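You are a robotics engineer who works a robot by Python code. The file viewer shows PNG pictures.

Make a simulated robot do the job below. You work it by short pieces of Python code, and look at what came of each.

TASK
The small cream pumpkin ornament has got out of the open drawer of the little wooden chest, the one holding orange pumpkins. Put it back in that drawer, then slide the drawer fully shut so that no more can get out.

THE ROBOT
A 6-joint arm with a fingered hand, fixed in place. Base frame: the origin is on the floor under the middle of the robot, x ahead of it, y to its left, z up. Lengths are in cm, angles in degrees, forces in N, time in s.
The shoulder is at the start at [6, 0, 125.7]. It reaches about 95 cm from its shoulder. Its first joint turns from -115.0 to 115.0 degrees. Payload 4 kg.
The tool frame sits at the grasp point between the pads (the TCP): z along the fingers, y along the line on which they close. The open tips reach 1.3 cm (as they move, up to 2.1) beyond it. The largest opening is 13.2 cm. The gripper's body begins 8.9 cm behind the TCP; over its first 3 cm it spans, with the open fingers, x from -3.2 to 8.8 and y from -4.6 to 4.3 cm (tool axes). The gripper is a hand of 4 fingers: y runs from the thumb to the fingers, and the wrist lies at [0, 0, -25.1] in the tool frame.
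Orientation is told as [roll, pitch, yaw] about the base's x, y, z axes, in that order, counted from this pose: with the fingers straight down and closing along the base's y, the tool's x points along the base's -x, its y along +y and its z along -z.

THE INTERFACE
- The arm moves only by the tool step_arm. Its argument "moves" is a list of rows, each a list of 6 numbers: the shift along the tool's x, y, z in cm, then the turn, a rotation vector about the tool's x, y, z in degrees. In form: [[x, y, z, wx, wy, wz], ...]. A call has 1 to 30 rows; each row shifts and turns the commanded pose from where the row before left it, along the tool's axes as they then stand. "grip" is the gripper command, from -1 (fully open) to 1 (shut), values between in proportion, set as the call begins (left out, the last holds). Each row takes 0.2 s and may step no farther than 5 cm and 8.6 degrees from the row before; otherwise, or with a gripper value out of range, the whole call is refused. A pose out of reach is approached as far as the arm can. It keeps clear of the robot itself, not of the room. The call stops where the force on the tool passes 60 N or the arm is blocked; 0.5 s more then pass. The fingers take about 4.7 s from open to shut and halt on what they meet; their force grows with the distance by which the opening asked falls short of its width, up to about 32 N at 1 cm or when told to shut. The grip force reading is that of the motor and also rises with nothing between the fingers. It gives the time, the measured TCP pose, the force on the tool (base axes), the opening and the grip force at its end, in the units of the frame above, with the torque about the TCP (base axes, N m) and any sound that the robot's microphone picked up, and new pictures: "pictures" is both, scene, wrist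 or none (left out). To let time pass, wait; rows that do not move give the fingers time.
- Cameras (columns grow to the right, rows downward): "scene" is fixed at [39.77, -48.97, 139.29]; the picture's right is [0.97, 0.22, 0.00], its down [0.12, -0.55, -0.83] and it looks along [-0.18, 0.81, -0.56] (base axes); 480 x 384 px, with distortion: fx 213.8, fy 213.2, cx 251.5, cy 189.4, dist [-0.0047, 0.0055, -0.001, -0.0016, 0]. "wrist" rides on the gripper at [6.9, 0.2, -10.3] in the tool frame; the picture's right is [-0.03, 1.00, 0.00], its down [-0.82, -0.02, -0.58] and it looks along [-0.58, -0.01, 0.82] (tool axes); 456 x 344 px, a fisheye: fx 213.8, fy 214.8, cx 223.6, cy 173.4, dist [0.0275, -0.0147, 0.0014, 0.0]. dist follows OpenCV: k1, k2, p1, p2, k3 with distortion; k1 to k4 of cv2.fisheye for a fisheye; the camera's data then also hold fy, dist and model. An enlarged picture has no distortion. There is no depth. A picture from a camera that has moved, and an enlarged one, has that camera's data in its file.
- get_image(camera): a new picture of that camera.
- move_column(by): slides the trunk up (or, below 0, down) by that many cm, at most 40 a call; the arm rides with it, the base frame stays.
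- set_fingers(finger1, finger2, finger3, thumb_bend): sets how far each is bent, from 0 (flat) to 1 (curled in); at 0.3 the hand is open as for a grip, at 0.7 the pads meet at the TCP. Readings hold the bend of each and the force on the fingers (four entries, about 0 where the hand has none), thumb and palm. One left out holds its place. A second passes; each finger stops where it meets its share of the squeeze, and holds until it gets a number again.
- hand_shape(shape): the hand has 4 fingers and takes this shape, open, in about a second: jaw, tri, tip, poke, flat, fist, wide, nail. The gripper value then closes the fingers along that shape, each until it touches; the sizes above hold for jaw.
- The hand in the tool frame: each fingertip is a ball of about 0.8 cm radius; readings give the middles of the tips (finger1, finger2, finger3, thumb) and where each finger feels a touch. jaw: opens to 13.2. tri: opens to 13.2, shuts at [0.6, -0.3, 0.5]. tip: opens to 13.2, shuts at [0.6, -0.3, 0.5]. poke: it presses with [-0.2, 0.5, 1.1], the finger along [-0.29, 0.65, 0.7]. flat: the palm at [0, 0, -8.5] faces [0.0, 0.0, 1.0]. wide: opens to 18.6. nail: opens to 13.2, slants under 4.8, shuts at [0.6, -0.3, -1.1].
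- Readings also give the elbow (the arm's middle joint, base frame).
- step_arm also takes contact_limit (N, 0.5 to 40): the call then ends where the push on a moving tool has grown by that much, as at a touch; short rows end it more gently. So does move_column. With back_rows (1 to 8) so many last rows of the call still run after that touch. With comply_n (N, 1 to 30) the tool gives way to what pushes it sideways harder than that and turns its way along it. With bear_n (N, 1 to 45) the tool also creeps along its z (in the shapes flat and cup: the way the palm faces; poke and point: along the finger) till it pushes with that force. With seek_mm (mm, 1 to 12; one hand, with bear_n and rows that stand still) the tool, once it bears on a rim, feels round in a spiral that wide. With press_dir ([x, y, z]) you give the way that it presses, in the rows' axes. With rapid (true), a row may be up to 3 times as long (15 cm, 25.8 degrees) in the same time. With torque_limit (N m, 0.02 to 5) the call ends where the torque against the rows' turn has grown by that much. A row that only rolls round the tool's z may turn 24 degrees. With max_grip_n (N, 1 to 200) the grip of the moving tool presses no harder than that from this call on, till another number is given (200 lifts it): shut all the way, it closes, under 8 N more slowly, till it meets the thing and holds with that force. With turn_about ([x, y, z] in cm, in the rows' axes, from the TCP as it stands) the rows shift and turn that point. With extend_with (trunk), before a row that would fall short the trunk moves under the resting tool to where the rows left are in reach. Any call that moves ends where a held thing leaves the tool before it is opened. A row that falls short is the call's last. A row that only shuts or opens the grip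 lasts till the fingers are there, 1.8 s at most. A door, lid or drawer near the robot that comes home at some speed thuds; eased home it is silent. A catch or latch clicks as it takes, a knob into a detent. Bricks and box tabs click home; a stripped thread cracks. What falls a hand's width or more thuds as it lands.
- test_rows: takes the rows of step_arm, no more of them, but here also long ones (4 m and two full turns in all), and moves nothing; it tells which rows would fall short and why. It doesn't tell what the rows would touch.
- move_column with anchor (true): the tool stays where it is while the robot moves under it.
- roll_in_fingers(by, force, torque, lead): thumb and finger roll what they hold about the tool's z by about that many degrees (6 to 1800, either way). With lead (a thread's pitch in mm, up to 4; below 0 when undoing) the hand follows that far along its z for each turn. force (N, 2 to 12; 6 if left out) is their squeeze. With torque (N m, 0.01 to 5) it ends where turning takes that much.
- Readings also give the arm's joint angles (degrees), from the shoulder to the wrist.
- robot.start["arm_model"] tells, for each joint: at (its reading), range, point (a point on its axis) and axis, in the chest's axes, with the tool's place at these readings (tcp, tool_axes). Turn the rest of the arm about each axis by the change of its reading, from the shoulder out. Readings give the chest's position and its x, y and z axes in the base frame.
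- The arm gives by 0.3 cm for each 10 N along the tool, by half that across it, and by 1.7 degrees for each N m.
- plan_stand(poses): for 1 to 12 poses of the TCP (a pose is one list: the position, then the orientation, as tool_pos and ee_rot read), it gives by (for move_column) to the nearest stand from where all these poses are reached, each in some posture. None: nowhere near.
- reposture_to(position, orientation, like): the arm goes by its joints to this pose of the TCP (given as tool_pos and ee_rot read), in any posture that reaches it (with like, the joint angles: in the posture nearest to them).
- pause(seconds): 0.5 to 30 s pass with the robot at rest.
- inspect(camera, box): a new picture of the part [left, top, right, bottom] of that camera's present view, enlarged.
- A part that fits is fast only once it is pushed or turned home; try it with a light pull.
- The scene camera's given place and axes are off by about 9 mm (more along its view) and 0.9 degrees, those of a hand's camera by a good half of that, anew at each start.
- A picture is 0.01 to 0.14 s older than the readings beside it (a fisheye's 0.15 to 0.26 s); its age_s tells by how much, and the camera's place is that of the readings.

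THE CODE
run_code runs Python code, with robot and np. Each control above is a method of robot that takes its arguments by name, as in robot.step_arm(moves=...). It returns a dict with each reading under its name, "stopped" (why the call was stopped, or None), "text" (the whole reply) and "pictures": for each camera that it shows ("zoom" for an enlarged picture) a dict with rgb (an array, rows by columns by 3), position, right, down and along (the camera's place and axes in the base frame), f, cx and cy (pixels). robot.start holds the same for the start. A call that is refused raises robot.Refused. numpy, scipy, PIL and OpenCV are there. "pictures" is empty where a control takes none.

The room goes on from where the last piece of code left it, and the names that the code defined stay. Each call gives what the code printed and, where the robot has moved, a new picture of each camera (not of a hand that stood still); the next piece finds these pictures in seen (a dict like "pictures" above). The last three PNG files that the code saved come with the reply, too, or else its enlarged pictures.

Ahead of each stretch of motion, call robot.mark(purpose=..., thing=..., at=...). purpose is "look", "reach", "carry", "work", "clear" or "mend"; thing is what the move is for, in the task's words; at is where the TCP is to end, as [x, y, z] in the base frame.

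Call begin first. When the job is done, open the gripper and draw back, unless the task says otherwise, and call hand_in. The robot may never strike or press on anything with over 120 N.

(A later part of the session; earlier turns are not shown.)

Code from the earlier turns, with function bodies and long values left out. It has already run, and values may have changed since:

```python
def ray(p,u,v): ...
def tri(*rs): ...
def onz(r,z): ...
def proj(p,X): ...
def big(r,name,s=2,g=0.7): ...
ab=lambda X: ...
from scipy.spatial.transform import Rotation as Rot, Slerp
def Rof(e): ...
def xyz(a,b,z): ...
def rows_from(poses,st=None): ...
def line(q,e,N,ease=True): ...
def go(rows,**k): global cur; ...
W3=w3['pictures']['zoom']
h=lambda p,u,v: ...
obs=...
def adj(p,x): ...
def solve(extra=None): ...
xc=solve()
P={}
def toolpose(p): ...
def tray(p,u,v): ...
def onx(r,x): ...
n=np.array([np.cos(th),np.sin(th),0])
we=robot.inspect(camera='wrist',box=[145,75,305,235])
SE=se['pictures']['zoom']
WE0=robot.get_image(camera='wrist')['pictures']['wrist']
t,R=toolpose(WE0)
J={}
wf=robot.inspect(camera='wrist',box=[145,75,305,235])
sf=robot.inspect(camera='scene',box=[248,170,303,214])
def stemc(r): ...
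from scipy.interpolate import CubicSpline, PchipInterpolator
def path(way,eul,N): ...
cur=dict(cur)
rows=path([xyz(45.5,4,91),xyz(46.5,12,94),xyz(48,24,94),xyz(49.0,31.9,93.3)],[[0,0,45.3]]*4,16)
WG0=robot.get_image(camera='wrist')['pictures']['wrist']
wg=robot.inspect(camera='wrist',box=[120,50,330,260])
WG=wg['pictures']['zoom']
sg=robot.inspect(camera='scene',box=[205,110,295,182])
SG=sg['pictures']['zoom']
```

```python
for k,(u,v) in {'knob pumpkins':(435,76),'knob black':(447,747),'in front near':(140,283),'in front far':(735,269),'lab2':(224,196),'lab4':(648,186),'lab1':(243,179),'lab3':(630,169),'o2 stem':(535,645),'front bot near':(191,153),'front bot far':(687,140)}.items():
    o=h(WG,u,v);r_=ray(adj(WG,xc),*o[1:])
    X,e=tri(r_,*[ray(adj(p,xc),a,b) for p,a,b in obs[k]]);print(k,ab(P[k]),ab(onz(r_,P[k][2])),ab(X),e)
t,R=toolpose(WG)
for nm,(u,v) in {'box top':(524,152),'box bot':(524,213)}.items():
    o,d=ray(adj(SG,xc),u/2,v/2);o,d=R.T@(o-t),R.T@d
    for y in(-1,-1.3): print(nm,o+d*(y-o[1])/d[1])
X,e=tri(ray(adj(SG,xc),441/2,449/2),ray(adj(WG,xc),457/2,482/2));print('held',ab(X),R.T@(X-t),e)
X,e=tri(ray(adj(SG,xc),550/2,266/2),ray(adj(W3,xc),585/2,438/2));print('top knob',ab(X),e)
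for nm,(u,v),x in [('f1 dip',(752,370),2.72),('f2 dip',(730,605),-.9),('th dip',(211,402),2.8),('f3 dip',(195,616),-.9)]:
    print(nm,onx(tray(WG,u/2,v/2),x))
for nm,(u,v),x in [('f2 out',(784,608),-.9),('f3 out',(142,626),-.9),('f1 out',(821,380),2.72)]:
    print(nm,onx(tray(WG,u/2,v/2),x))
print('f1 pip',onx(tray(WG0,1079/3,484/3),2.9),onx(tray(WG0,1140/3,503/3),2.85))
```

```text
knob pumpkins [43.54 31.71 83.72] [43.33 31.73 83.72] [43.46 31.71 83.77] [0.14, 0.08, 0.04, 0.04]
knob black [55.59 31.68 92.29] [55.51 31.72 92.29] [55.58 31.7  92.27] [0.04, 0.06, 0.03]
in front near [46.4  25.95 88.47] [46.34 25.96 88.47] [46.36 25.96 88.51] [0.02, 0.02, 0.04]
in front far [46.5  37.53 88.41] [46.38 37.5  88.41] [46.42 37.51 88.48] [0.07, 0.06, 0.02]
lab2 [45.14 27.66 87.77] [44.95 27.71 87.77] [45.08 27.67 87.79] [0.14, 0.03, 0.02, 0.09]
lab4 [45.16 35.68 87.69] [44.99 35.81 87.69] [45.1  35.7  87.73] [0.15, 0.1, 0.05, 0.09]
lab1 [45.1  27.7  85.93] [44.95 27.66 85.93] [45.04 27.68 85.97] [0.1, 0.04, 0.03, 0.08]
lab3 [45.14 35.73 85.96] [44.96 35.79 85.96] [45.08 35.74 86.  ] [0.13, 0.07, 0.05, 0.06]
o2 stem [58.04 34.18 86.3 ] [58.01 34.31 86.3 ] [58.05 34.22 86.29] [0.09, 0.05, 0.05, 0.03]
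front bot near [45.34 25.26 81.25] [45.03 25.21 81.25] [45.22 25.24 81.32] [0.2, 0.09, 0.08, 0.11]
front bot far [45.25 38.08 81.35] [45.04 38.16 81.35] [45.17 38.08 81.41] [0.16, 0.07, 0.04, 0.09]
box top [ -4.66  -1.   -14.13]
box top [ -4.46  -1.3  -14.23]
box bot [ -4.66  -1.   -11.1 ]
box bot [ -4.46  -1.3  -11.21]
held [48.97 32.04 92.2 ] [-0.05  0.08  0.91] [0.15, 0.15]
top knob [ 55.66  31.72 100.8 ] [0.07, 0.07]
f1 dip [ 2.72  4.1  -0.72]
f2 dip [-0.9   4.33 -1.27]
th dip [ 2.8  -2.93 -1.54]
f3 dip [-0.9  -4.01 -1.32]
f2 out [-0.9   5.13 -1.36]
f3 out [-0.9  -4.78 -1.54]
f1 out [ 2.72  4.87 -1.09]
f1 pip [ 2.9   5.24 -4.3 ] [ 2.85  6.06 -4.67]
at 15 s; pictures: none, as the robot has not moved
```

```python
tg=xyz(49.5,32.2,85.7)
robot.mark(purpose='carry',thing='cream pumpkin ornament',at=[float(x) for x in tg])
cur=dict(cur);cur['tool_pos']=list(xyz(49.0,31.93,93.15))
rows=path([xyz(49.45,32.1,90.8),xyz(49.5,32.15,87.8)],[[5,0,45.3],[8,0,45.3]],10)
go(rows,contact_limit=3)
WH0=robot.get_image(camera='wrist')['pictures']['wrist'];big(WH0,'wh0.png',3)
sh=robot.inspect(camera='scene',box=[218,128,283,180]);big(sh,'sh.png')
print(ab(np.array(cur['tool_pos'])),ab(toolpose(WH0)[0]))
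```

```text
t: 18.0
tool_pos: [12.09, 57.57, 87.91]
ee_rot: [7.7, -0.1, 45.4]
contact_force: [0.2, 0.5, -0.2]
ft_torque: [0.04, 0.04, 0.04]
gripper_width: 2.98
grip_force: 6.0
shape: jaw
bend: [0.63, 0.6, 0.6, 0.62]
finger forces: [3.1, 4.0, 4.6, 0.1, 3.1, 0.0]
fingertips: [[1.84, 1.99, 0.37], [-1.8, 2.46, 0.48], [-1.81, -2.51, 0.5], [1.89, -1.95, 0.35]]
touch: [[1.42, 1.76, 1.25], [-1.6, 2.03, 0.91], [-1.45, -2.31, 1.03], [1.4, -1.51, 0.66]]
joint angles: [-81.3, 68.0, 0.0, 81.8, 14.1, 26.4, -66.5]
elbow: [11.86, 37.32, 136.75]
joints allow a turn about the tool's z of: [240.0, -100.0]
trunk travel left (down, up): [-96.4, 2.6]
chest position: [-0.03, -0.03, 125.69]
chest axes: [[1.0, 0.0, -0.0001], [0.0, 1.0, -0.0001], [0.0001, 0.0001, 1.0]]
[49.42 31.9  87.91] [49.45 31.93 87.86]
at 18 s; pictures: scene, wrist, wh0.png, sh.png
```

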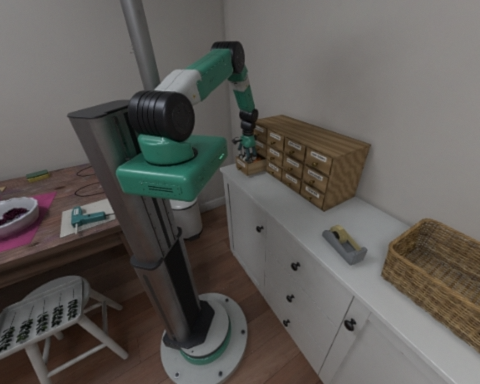

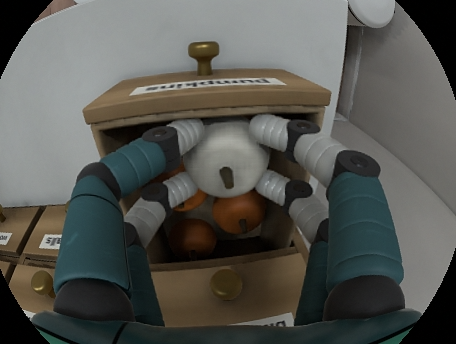

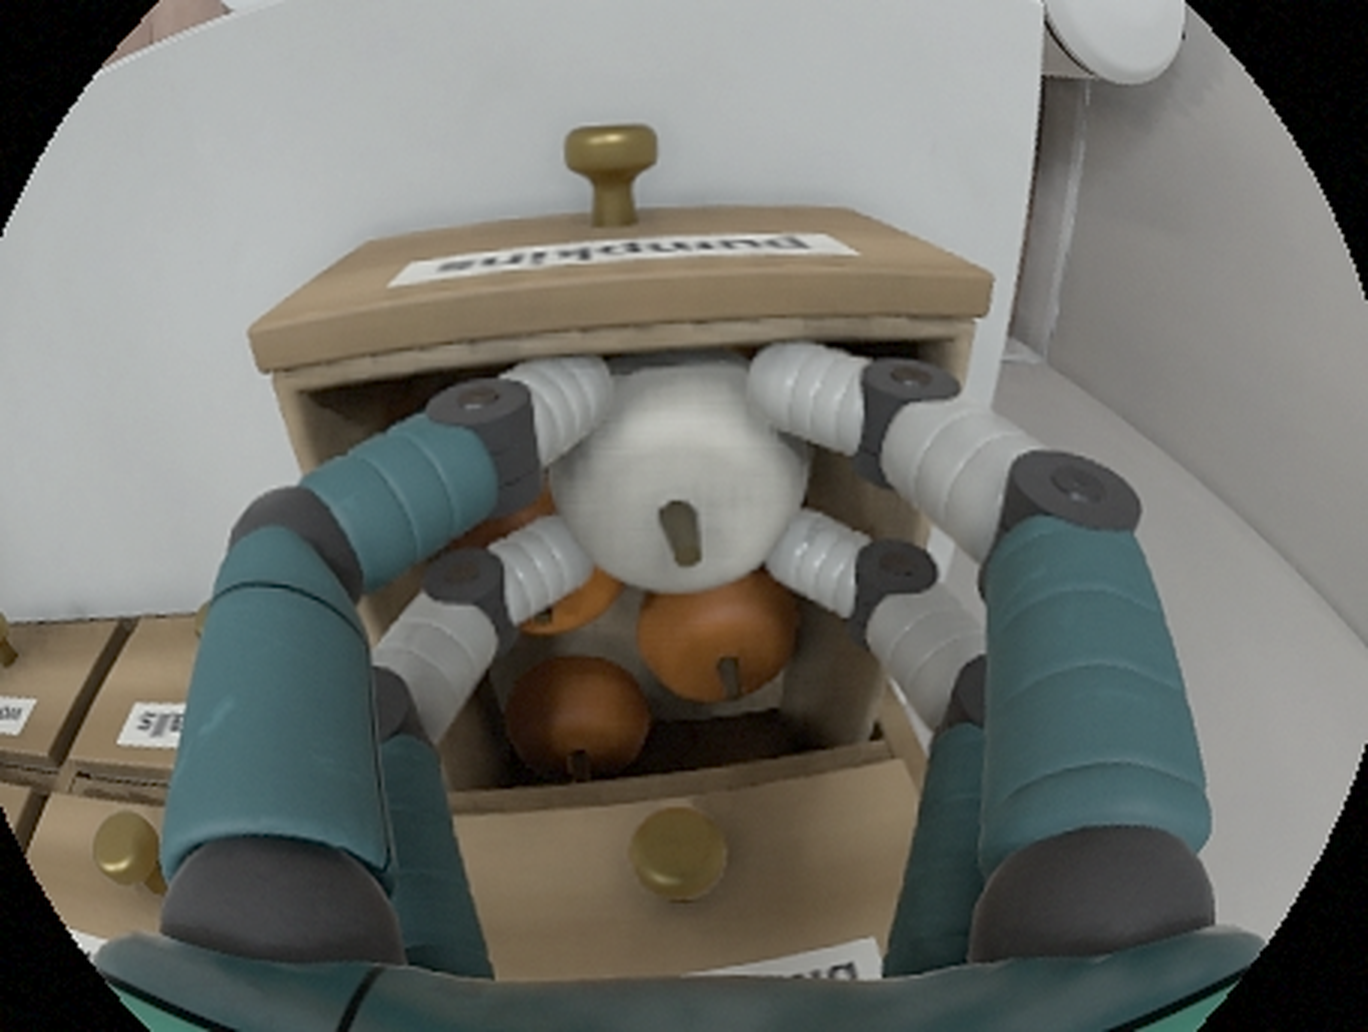

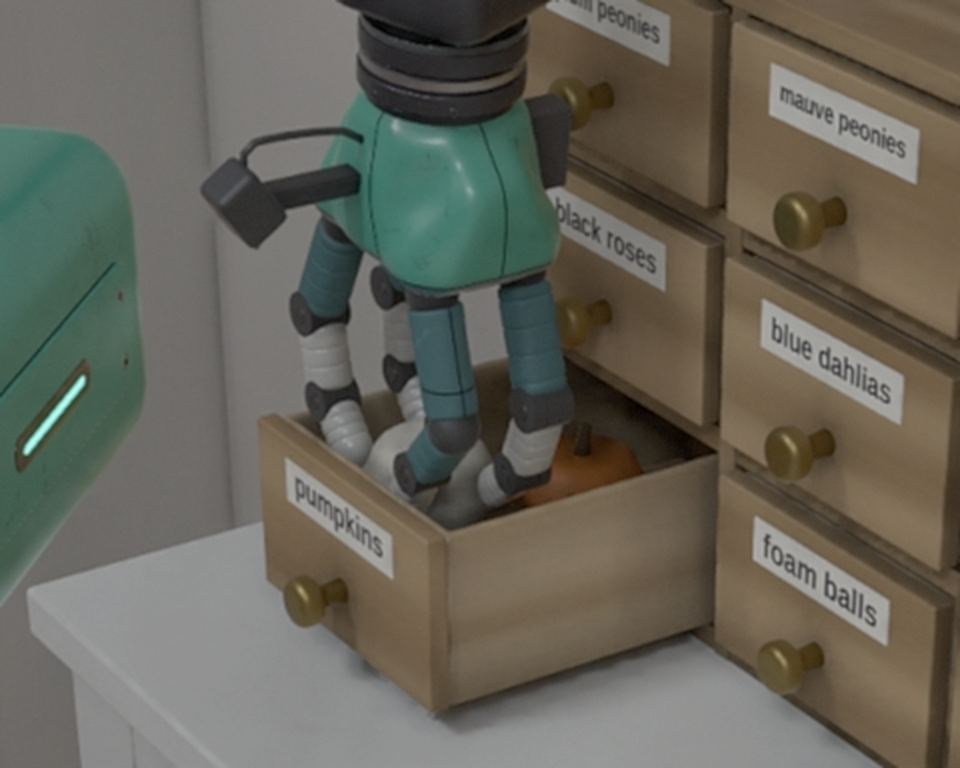

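```python
go(line(xyz(49.42,32.22,86.1),[7,0,45.3],6),contact_limit=2)
WH0=robot.get_image(camera='wrist')['pictures']['wrist'];big(WH0,'wh0.png',3)
sh=robot.inspect(camera='scene',box=[218,128,283,180]);big(sh,'sh.png')
print(ab(np.array(cur['tool_pos'])),ab(toolpose(WH0)[0]))
```

```text
t: 19.7
tool_pos: [11.87, 57.95, 86.68]
ee_rot: [7.8, -0.1, 45.4]
contact_force: [1.5, -0.2, -0.8]
ft_torque: [0.0, 0.04, 0.0]
gripper_width: 3.02
grip_force: 6.3
shape: jaw
bend: [0.63, 0.6, 0.59, 0.62]
finger forces: [4.0, 6.1, 6.1, 0.0, 3.1, 0.1]
fingertips: [[1.84, 1.99, 0.37], [-1.8, 2.46, 0.48], [-1.76, -2.6, 0.54], [1.89, -1.95, 0.35]]
touch: [[1.38, 1.79, 1.19], [-1.5, 2.15, 0.97], [-1.46, -2.32, 1.04], [1.53, -1.46, 0.72]]
joint angles: [-81.6, 69.8, 0.0, 80.3, 14.3, 25.9, -66.4]
elbow: [11.87, 37.84, 135.62]
joints allow a turn about the tool's z of: [240.0, -100.0]
trunk travel left (down, up): [-96.4, 2.6]
chest position: [-0.03, -0.04, 125.68]
chest axes: [[1.0, 0.0, -0.0001], [0.0, 1.0, 0.0], [0.0001, 0.0, 1.0]]
stopped in row 6: the force on the tool changed by as much as was asked; the commanded pose now lies on the row's line, as far along as the tool got
[49.54 32.32 86.68] [49.49 32.43 86.42]
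at 20 s; pictures: scene, wrist, wh0.png, sh.png
```

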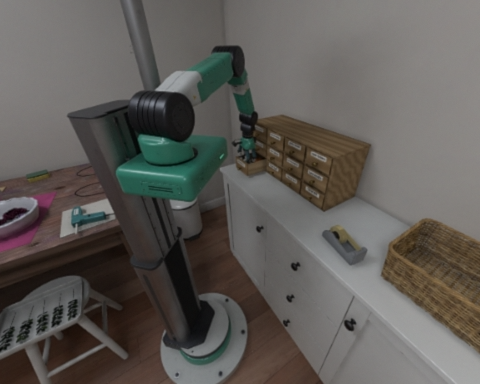

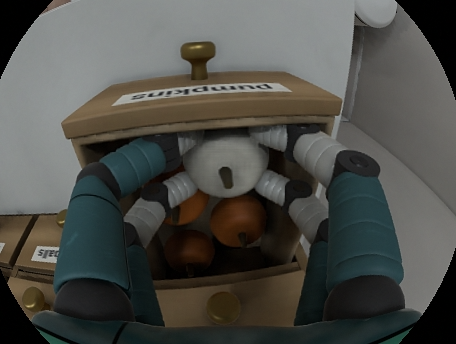

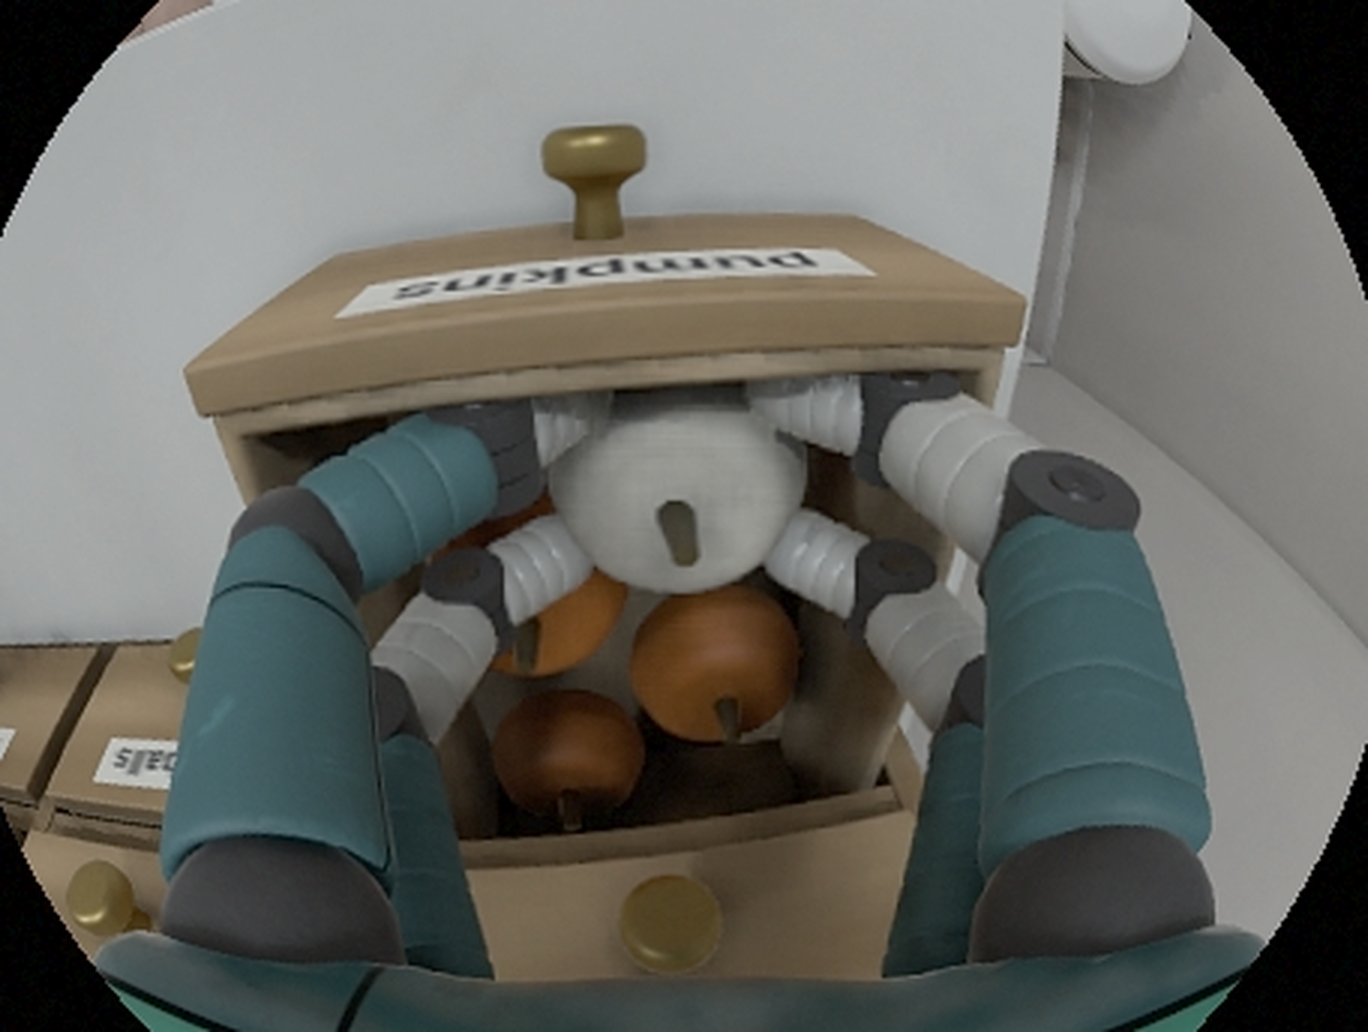

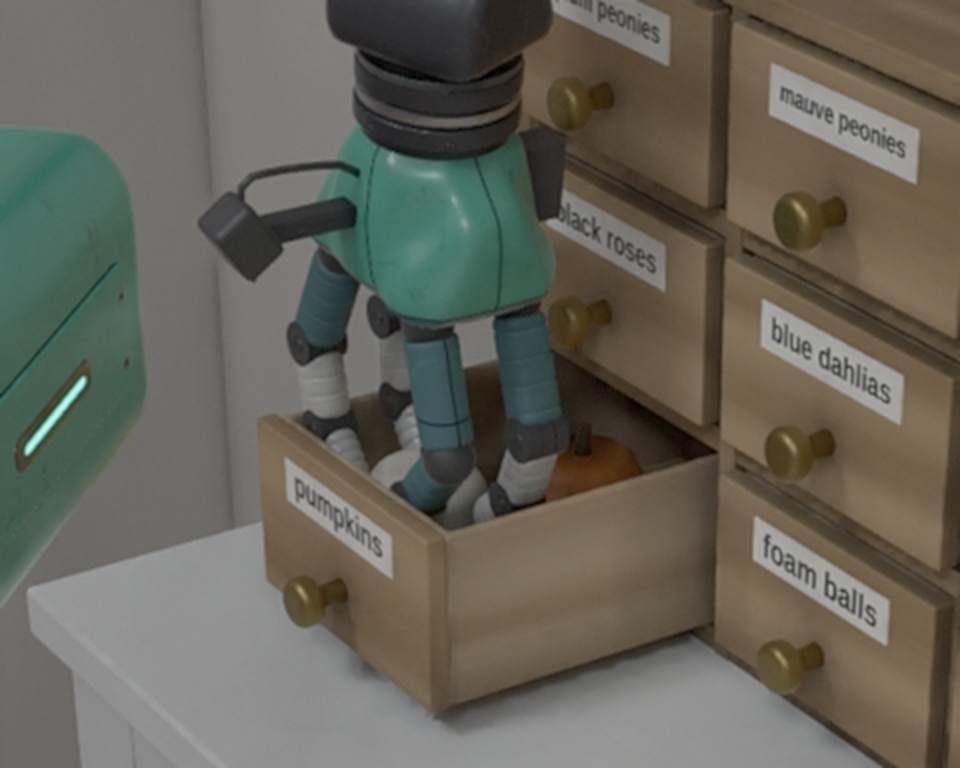

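```python
d=Rof(cur['ee_rot']).T@xyz(-0.03,-0.25,-0.4)/2
go([[*map(float,d),0,0,0]]*2,contact_limit=3)
robot.mark(purpose='clear',thing='cream pumpkin ornament',at=[float(x) for x in xyz(49,32,92)])
go([[0]*6]*3,grip=0.41)
WH0=robot.get_image(camera='wrist')['pictures']['wrist'];big(WH0,'wh0.png',3)
sh=robot.inspect(camera='scene',box=[218,128,283,180]);big(sh,'sh.png')
print(ab(np.array(cur['tool_pos'])),ab(toolpose(WH0)[0]))
```

```text
t: 20.4
tool_pos: [11.92, 57.78, 86.26]
ee_rot: [7.3, 0.2, 45.3]
contact_force: [0.5, 0.4, 0.1]
ft_torque: [-0.01, 0.04, 0.0]
gripper_width: 3.02
grip_force: 5.6
shape: jaw
bend: [0.63, 0.6, 0.6, 0.62]
finger forces: [3.6, 4.3, 5.0, 0.1, 2.4, 0.0]
fingertips: [[1.84, 1.99, 0.37], [-1.8, 2.46, 0.48], [-1.79, -2.47, 0.49], [1.9, -1.88, 0.35]]
touch: [[1.34, 1.72, 1.2], [-1.45, 2.14, 0.91], [-1.38, -2.26, 1.04], [1.52, -1.55, 0.79]]
joint angles: [-81.5, 70.2, 0.0, 80.0, 13.8, 26.2, -65.9]
elbow: [11.45, 37.55, 135.5]
joints allow a turn about the tool's z of: [240.0, -100.0]
trunk travel left (down, up): [-96.4, 2.6]
chest position: [-0.03, -0.02, 125.69]
chest axes: [[1.0, 0.0, -0.0001], [0.0, 1.0, -0.0001], [0.0001, 0.0001, 1.0]]
t: 21.8
tool_pos: [11.92, 57.76, 86.26]
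ee_rot: [7.3, 0.2, 45.3]
contact_force: [0.3, 0.1, -0.3]
mean force: [0.48, 0.29, 0.1]
ft_torque: [0.01, 0.0, 0.02]
gripper_width: 3.64
grip_force: 0.0
shape: jaw
bend: [0.6, 0.59, 0.59, 0.6]
finger forces: [0.3, 0.1, 0.0, 0.1, 0.3, 0.1]
fingertips: [[1.81, 2.46, 0.44], [-1.76, 2.58, 0.54], [-1.82, -2.64, 0.47], [1.87, -2.3, 0.53]]
touch: [[2.79, 4.1, -1.17], -, -, -]
joint angles: [-81.5, 70.2, 0.0, 80.0, 13.7, 26.2, -65.9]
elbow: [11.45, 37.55, 135.5]
joints allow a turn about the tool's z of: [240.0, -100.0]
trunk travel left (down, up): [-96.4, 2.6]
chest position: [-0.04, -0.03, 125.69]
chest axes: [[1.0, 0.0, 0.0], [0.0, 1.0, 0.0], [0.0, 0.0, 1.0]]
[49.44 32.16 86.26] [49.38 32.28 86.16]
at 22 s; pictures: scene, wrist, wh0.png, sh.png
```

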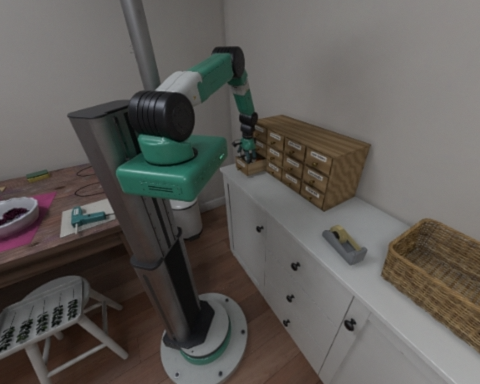

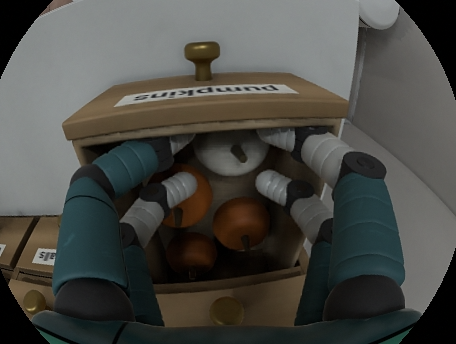

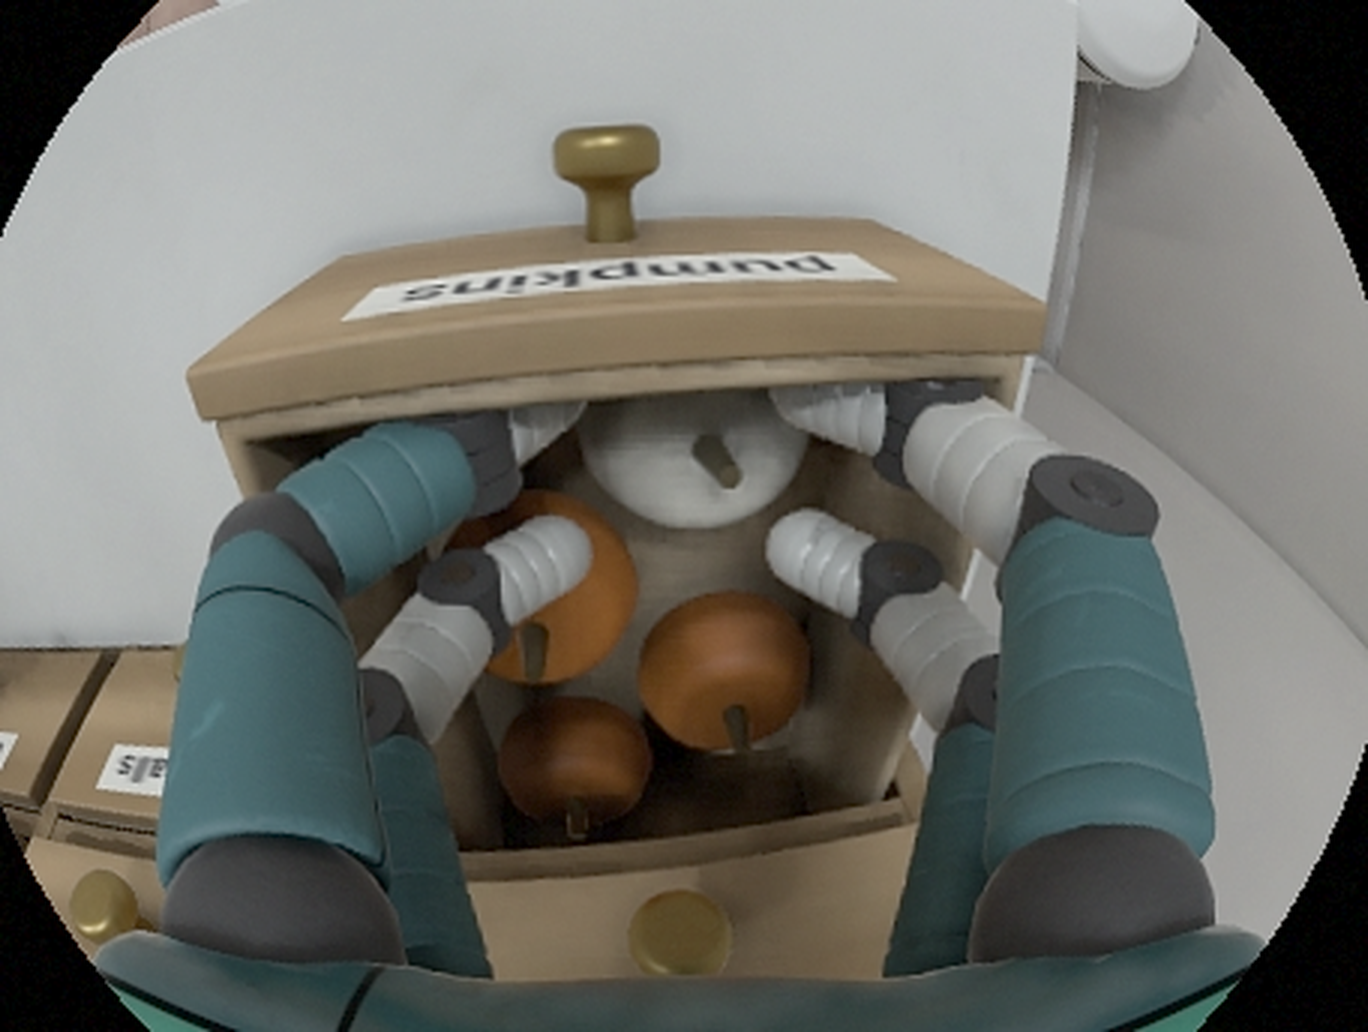

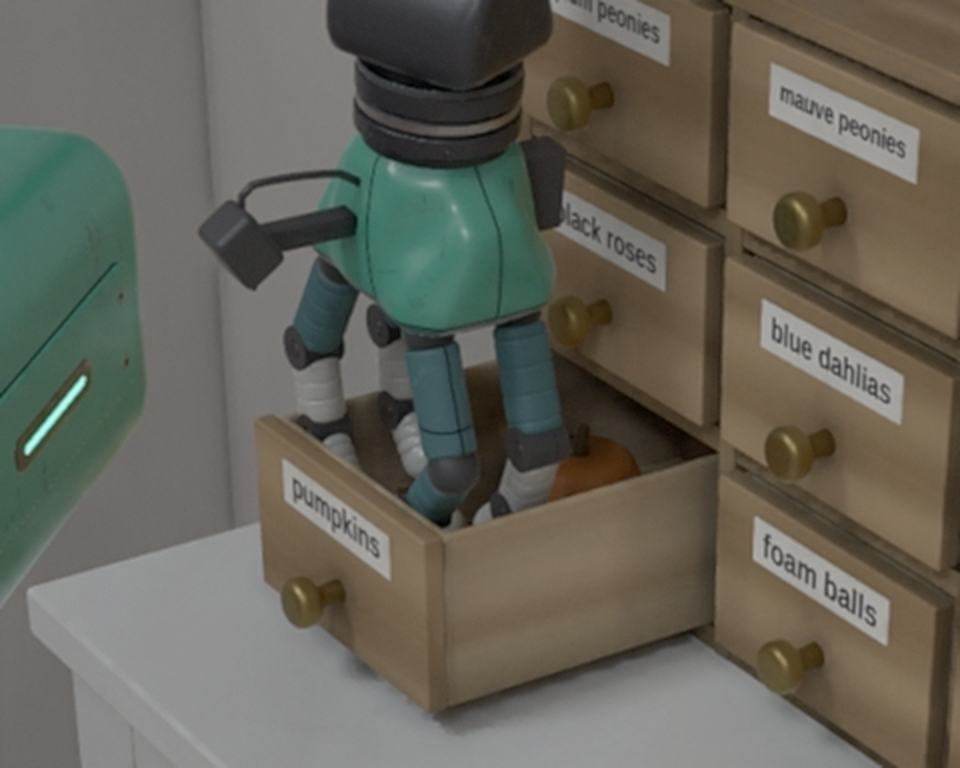

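```python
robot.mark(purpose='reach',thing='open drawer',at=[float(x) for x in xyz(40.9,31.7,85)])
cur=dict(cur);cur['tool_pos']=list(xyz(49.42,32.15,86.2))
rows=path([xyz(49.55,32.1,89.3),xyz(48.8,32.0,92.0),xyz(45,31.8,93),xyz(41.0,31.7,91),xyz(40.2,31.7,87.5),xyz(40.9,31.7,85)],[[7,0,45.3],[5,-3,45.3],[2,-13,45.3],[0,-24,45.3],[0,-30,45.3],[0,-30,45.3]],18)
tr=robot.test_rows(moves=rows)['text'];print(np.abs(rows).max(0),tr)
assert 'every row' in tr
go(rows)
WI0=robot.get_image(camera='wrist')['pictures']['wrist'];big(WI0,'wi0.png',2)
sh=robot.inspect(camera='scene',box=[205,125,285,189]);big(sh,'sh.png')
print(ab(np.array(cur['tool_pos'])),ab(toolpose(WI0)[0]))
```

```text
[1.69 0.13 1.37 1.14 3.86 0.23] every row is in reach
fingertips at the last pose, as now bent (base frame): [[3.6, 52.1, 83.8], [5.7, 54.5, 85.6], [9.4, 50.8, 85.6], [7.0, 48.7, 83.7]]
t: 25.9
tool_pos: [6.38, 51.43, 85.13]
ee_rot: [0.2, -30.1, 45.3]
contact_force: [0.2, -0.3, -1.1]
ft_torque: [-0.01, 0.0, 0.0]
gripper_width: 3.81
grip_force: 0.1
shape: jaw
bend: [0.58, 0.58, 0.58, 0.58]
finger forces: [0.1, 0.1, 0.0, 0.0, 0.1, 0.0]
fingertips: [[1.87, 2.66, 0.54], [-1.8, 2.67, 0.51], [-1.76, -2.72, 0.5], [1.84, -2.76, 0.66]]
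joint angles: [-101.4, 68.3, 0.0, 108.2, -119.1, 28.2, 84.3]
elbow: [-1.35, 36.97, 136.59]
joints allow a turn about the tool's z of: [90.0, -250.0]
trunk travel left (down, up): [-96.4, 2.6]
chest position: [-0.03, -0.04, 125.69]
chest axes: [[1.0, 0.0, -0.0001], [0.0, 1.0, 0.0], [0.0001, 0.0, 1.0]]
[41.04 31.64 85.13] [41.   31.76 85.08]
at 26 s; pictures: scene, wrist, wi0.png, sh.png
```

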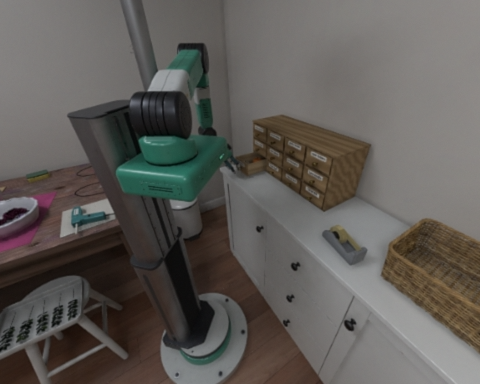

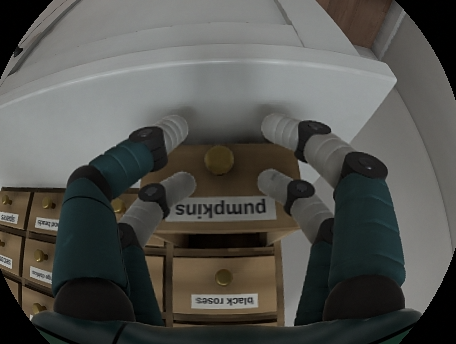

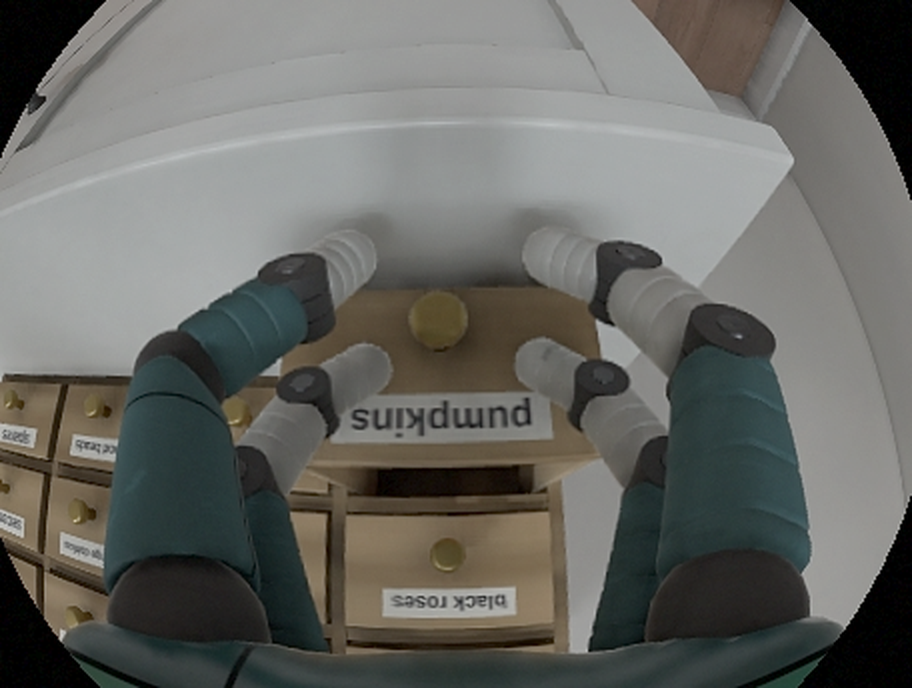

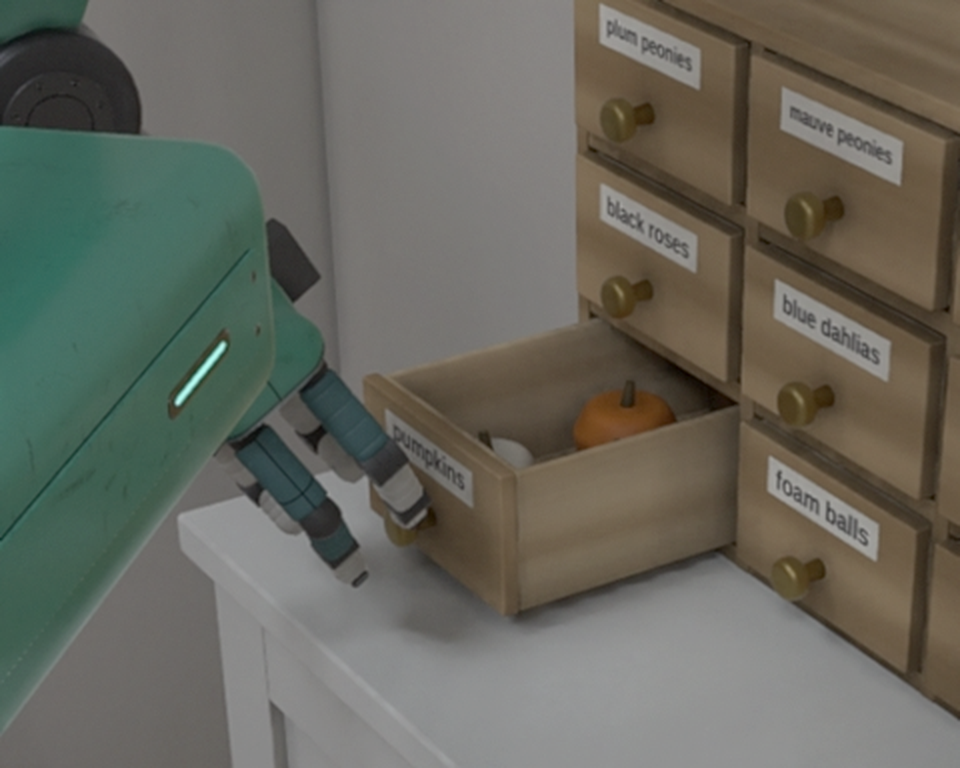

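```python
robot.mark(purpose='work',thing='open drawer',at=[float(x) for x in xyz(54.7,31.7,85.1)])
u=Rof([0,-30,45.3]).T@n
steps=[0.5]*24+[0.4,0.3,0.25]+[0.15]*9
rows=[[*map(float,u*s),0,0,0] for s in [1.0]*12+[0.4,0.3,0.25]+[0.15]*9]
tr=robot.test_rows(moves=rows)['text'];print(tr);assert 'every row' in tr
go(rows,contact_limit=8)
WJ0=robot.get_image(camera='wrist')['pictures']['wrist'];big(WJ0,'wj0.png',3)
sh=robot.inspect(camera='scene',box=[225,130,295,186]);big(sh,'sh.png')
print(ab(np.array(cur['tool_pos'])),ab(toolpose(WJ0)[0]))
```

```text
every row is in reach
fingertips at the last pose, as now bent (base frame): [[13.5, 62.5, 83.8], [15.7, 64.8, 85.6], [19.6, 61.0, 85.6], [17.4, 58.7, 83.7]]
t: 33.6
tool_pos: [15.9, 61.2, 85.2]
ee_rot: [0.3, -30.0, 45.1]
contact_force: [-2.8, -2.6, -0.2]
ft_torque: [0.05, 0.01, -0.09]
gripper_width: 3.81
grip_force: 0.1
shape: jaw
bend: [0.58, 0.58, 0.58, 0.58]
finger forces: [0.1, 0.0, 3.1, 0.0, 0.0, 0.0]
fingertips: [[1.87, 2.66, 0.54], [-1.87, 2.76, 0.53], [-1.87, -2.75, 0.59], [1.84, -2.76, 0.66]]
touch: [-, -, [-2.33, -2.74, 1.46], -]
joint angles: [-88.8, 72.6, 0.0, 87.3, -97.6, 20.2, 47.5]
elbow: [6.57, 38.45, 133.86]
joints allow a turn about the tool's z of: [120.0, -220.0]
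trunk travel left (down, up): [-96.4, 2.6]
chest position: [-0.06, -0.07, 125.68]
chest axes: [[1.0, 0.0, 0.0002], [0.0, 1.0, 0.0003], [-0.0002, -0.0003, 1.0]]
stopped in row 24: the force on the tool changed by as much as was asked; the commanded pose now lies on the row's line, as far along as the tool got
[54.68 31.75 85.2 ] [54.66 31.78 84.94]
at 34 s; pictures: scene, wrist, wj0.png, sh.png
```

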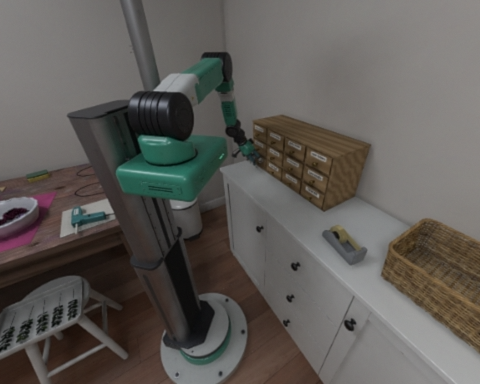

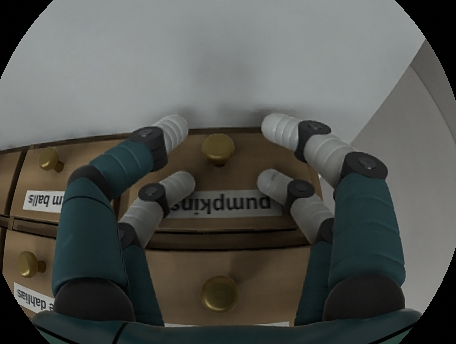

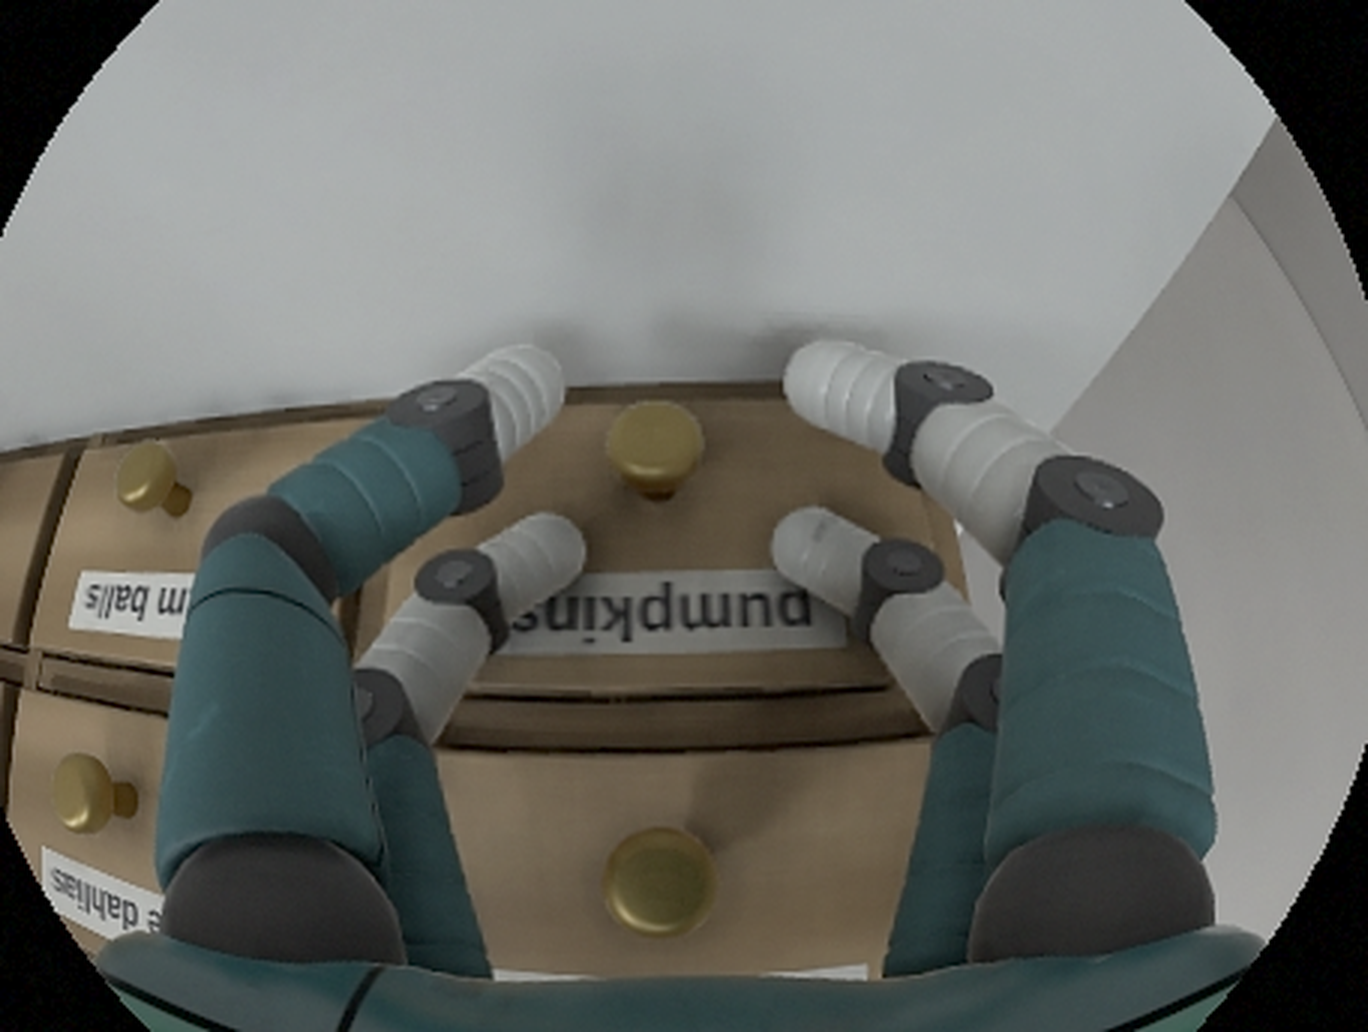

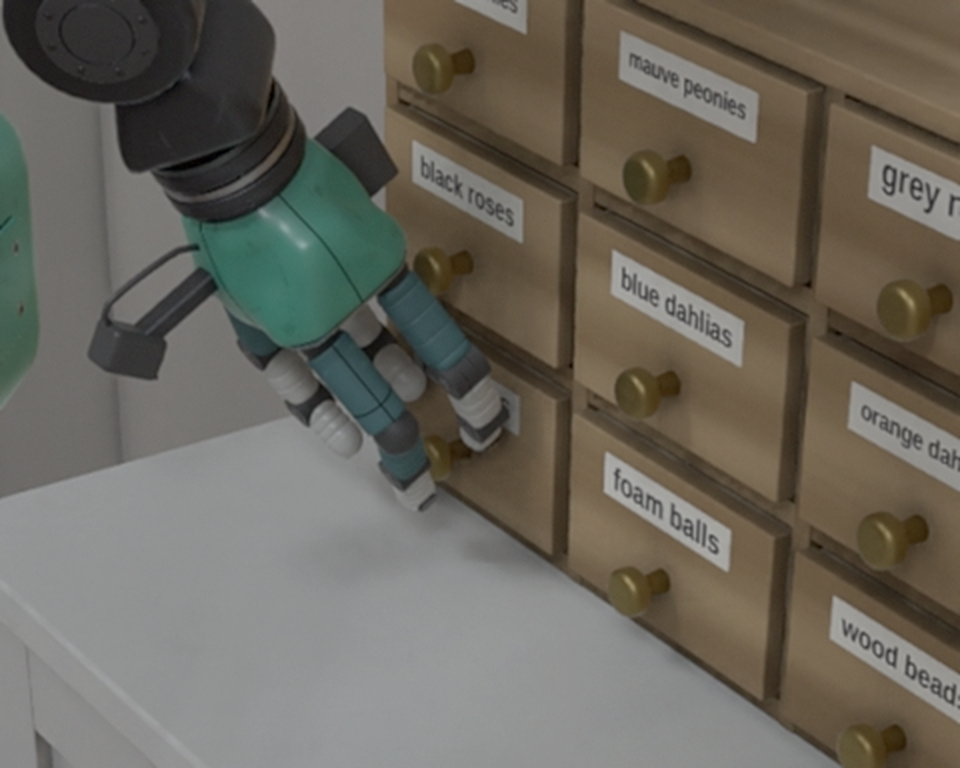

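```python
SH=sh['pictures']['zoom'];A={}
for nm,a,b in [('pumpkins',(655,446),(433,457)),('foam',(147,476),(630,591)),('black',(659,881),(435,270))]:
    X,e=tri(ray(adj(WJ0,xc),(a[0]-1)/3,(a[1]-1)/3),ray(adj(SH,xc),b[0]/2,b[1]/2));A[nm]=ab(X);print(nm,ab(X),e)
if abs(A['pumpkins'][0]-A['foam'][0])<0.25:
    tg=xyz(42,31,95)
    robot.mark(purpose='clear',thing='shut drawer',at=[float(x) for x in tg])
    rows=path([xyz(51,31.7,86.5),tg],[[0,-30,45.3],[0,-22,45.3]],8)
    tr=robot.test_rows(moves=rows)['text'];print(tr);assert 'every row' in tr
    go(rows,grip=-1)
    sk=robot.inspect(camera='scene',box=[240,140,290,180]);big(sk,'sk.png')
    WK0=robot.get_image(camera='wrist')['pictures']['wrist'];c=proj(WK0,xyz(57,28,87))
    wk=robot.inspect(camera='wrist',box=[int(c[0]-85),max(0,int(c[1]-70)),int(c[0]+85),int(c[1]+70)]);big(wk,'wk.png')
    sl_=robot.inspect(camera='scene',box=[210,100,380,236]);big(sl_,'sl.png')
```

```text
pumpkins [55.39 31.44 83.63] [0.22, 0.22]
foam [55.41 17.35 83.62] [0.17, 0.17]
black [55.66 31.49 92.18] [0.16, 0.16]
every row is in reach
fingertips at the last pose, as now bent (base frame): [[4.6, 52.4, 93.8], [6.8, 54.9, 95.1], [10.9, 51.0, 95.0], [8.5, 48.5, 93.6]]
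t: 35.7
tool_pos: [7.59, 51.41, 95.09]
ee_rot: [-0.2, -22.4, 45.2]
contact_force: [-0.2, -0.3, 0.0]
ft_torque: [0.01, -0.01, -0.04]
gripper_width: 13.21
grip_force: 0.1
shape: jaw
bend: [0.3, 0.3, 0.29, 0.3]
finger forces: [0.0, 0.0, 0.0, 0.0, 0.0, 0.0]
fingertips: [[1.83, 7.35, 0.5], [-1.79, 7.33, 0.53], [-1.74, -7.33, 0.53], [1.85, -7.42, 0.63]]
joint angles: [-96.7, 52.9, 0.0, 111.7, -86.8, 17.5, 45.9]
elbow: [2.18, 32.94, 146.23]
joints allow a turn about the tool's z of: [130.0, -220.0]
trunk travel left (down, up): [-96.4, 2.6]
chest position: [-0.05, -0.04, 125.68]
chest axes: [[1.0, 0.0, 0.0001], [0.0, 1.0, 0.0], [-0.0001, 0.0, 1.0]]
at 36 s; pictures: scene, wrist, sk.png, wk.png, sl.png
```

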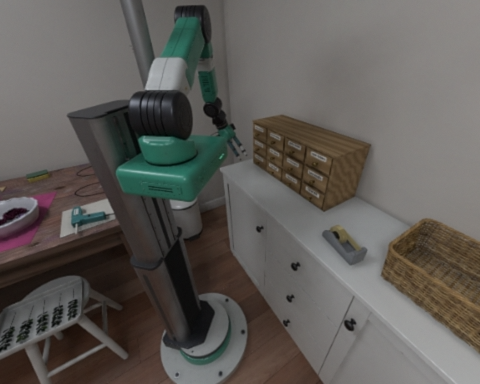

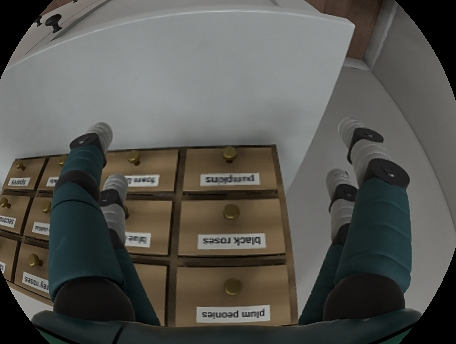

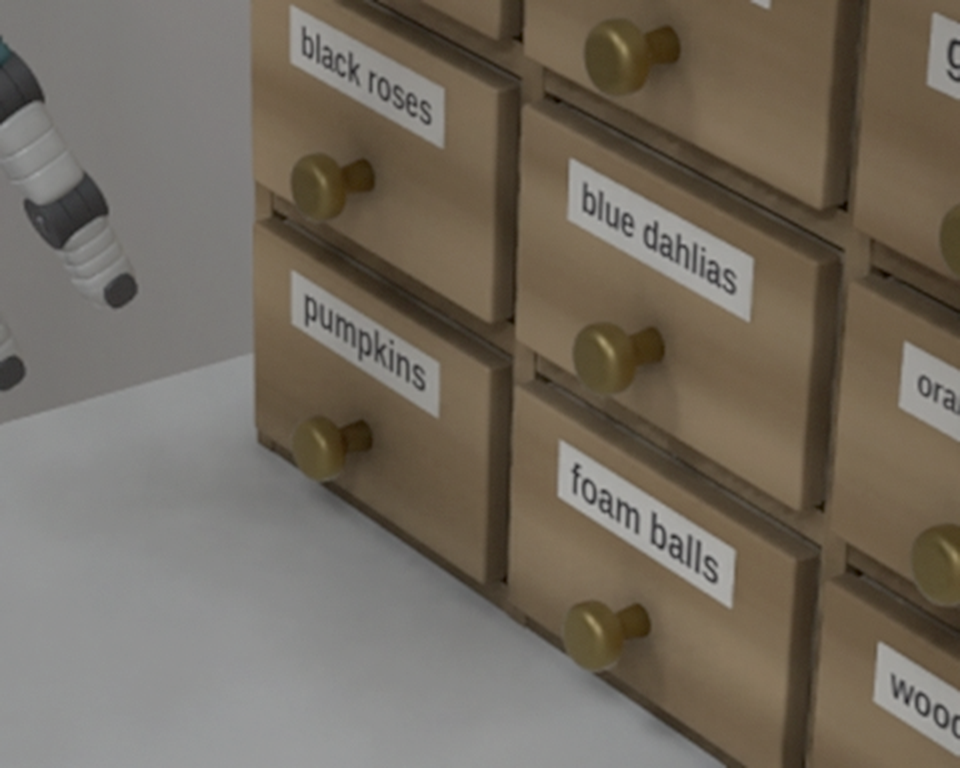

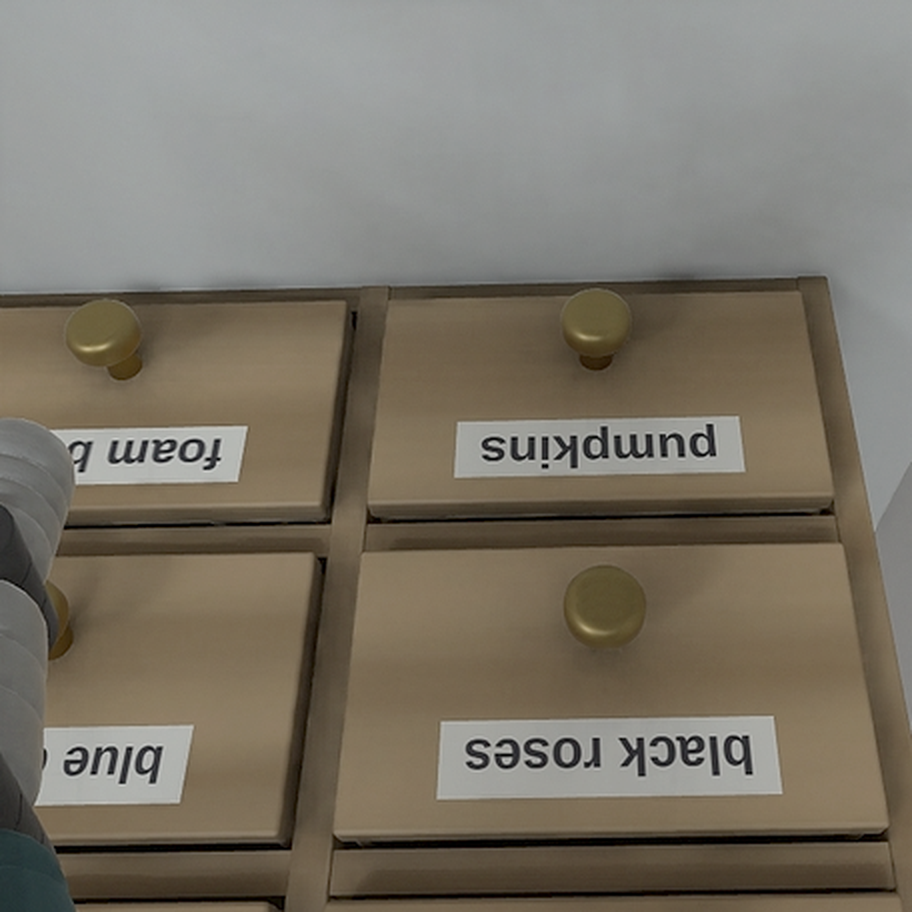

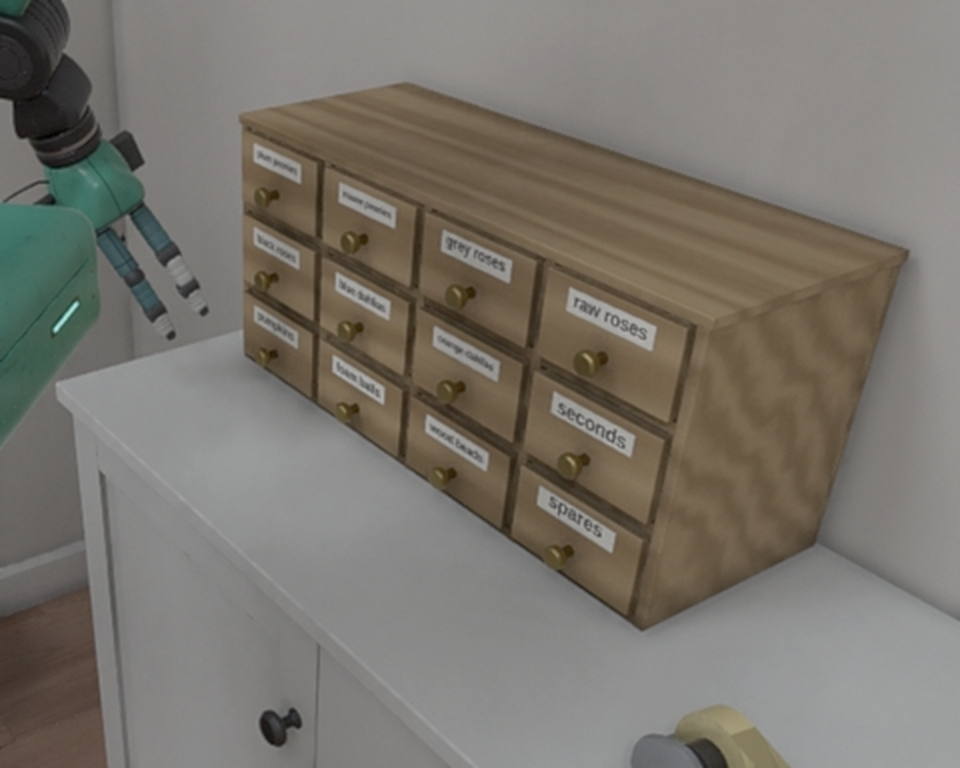

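Request:
hand_in()

```text
Handed in.
```

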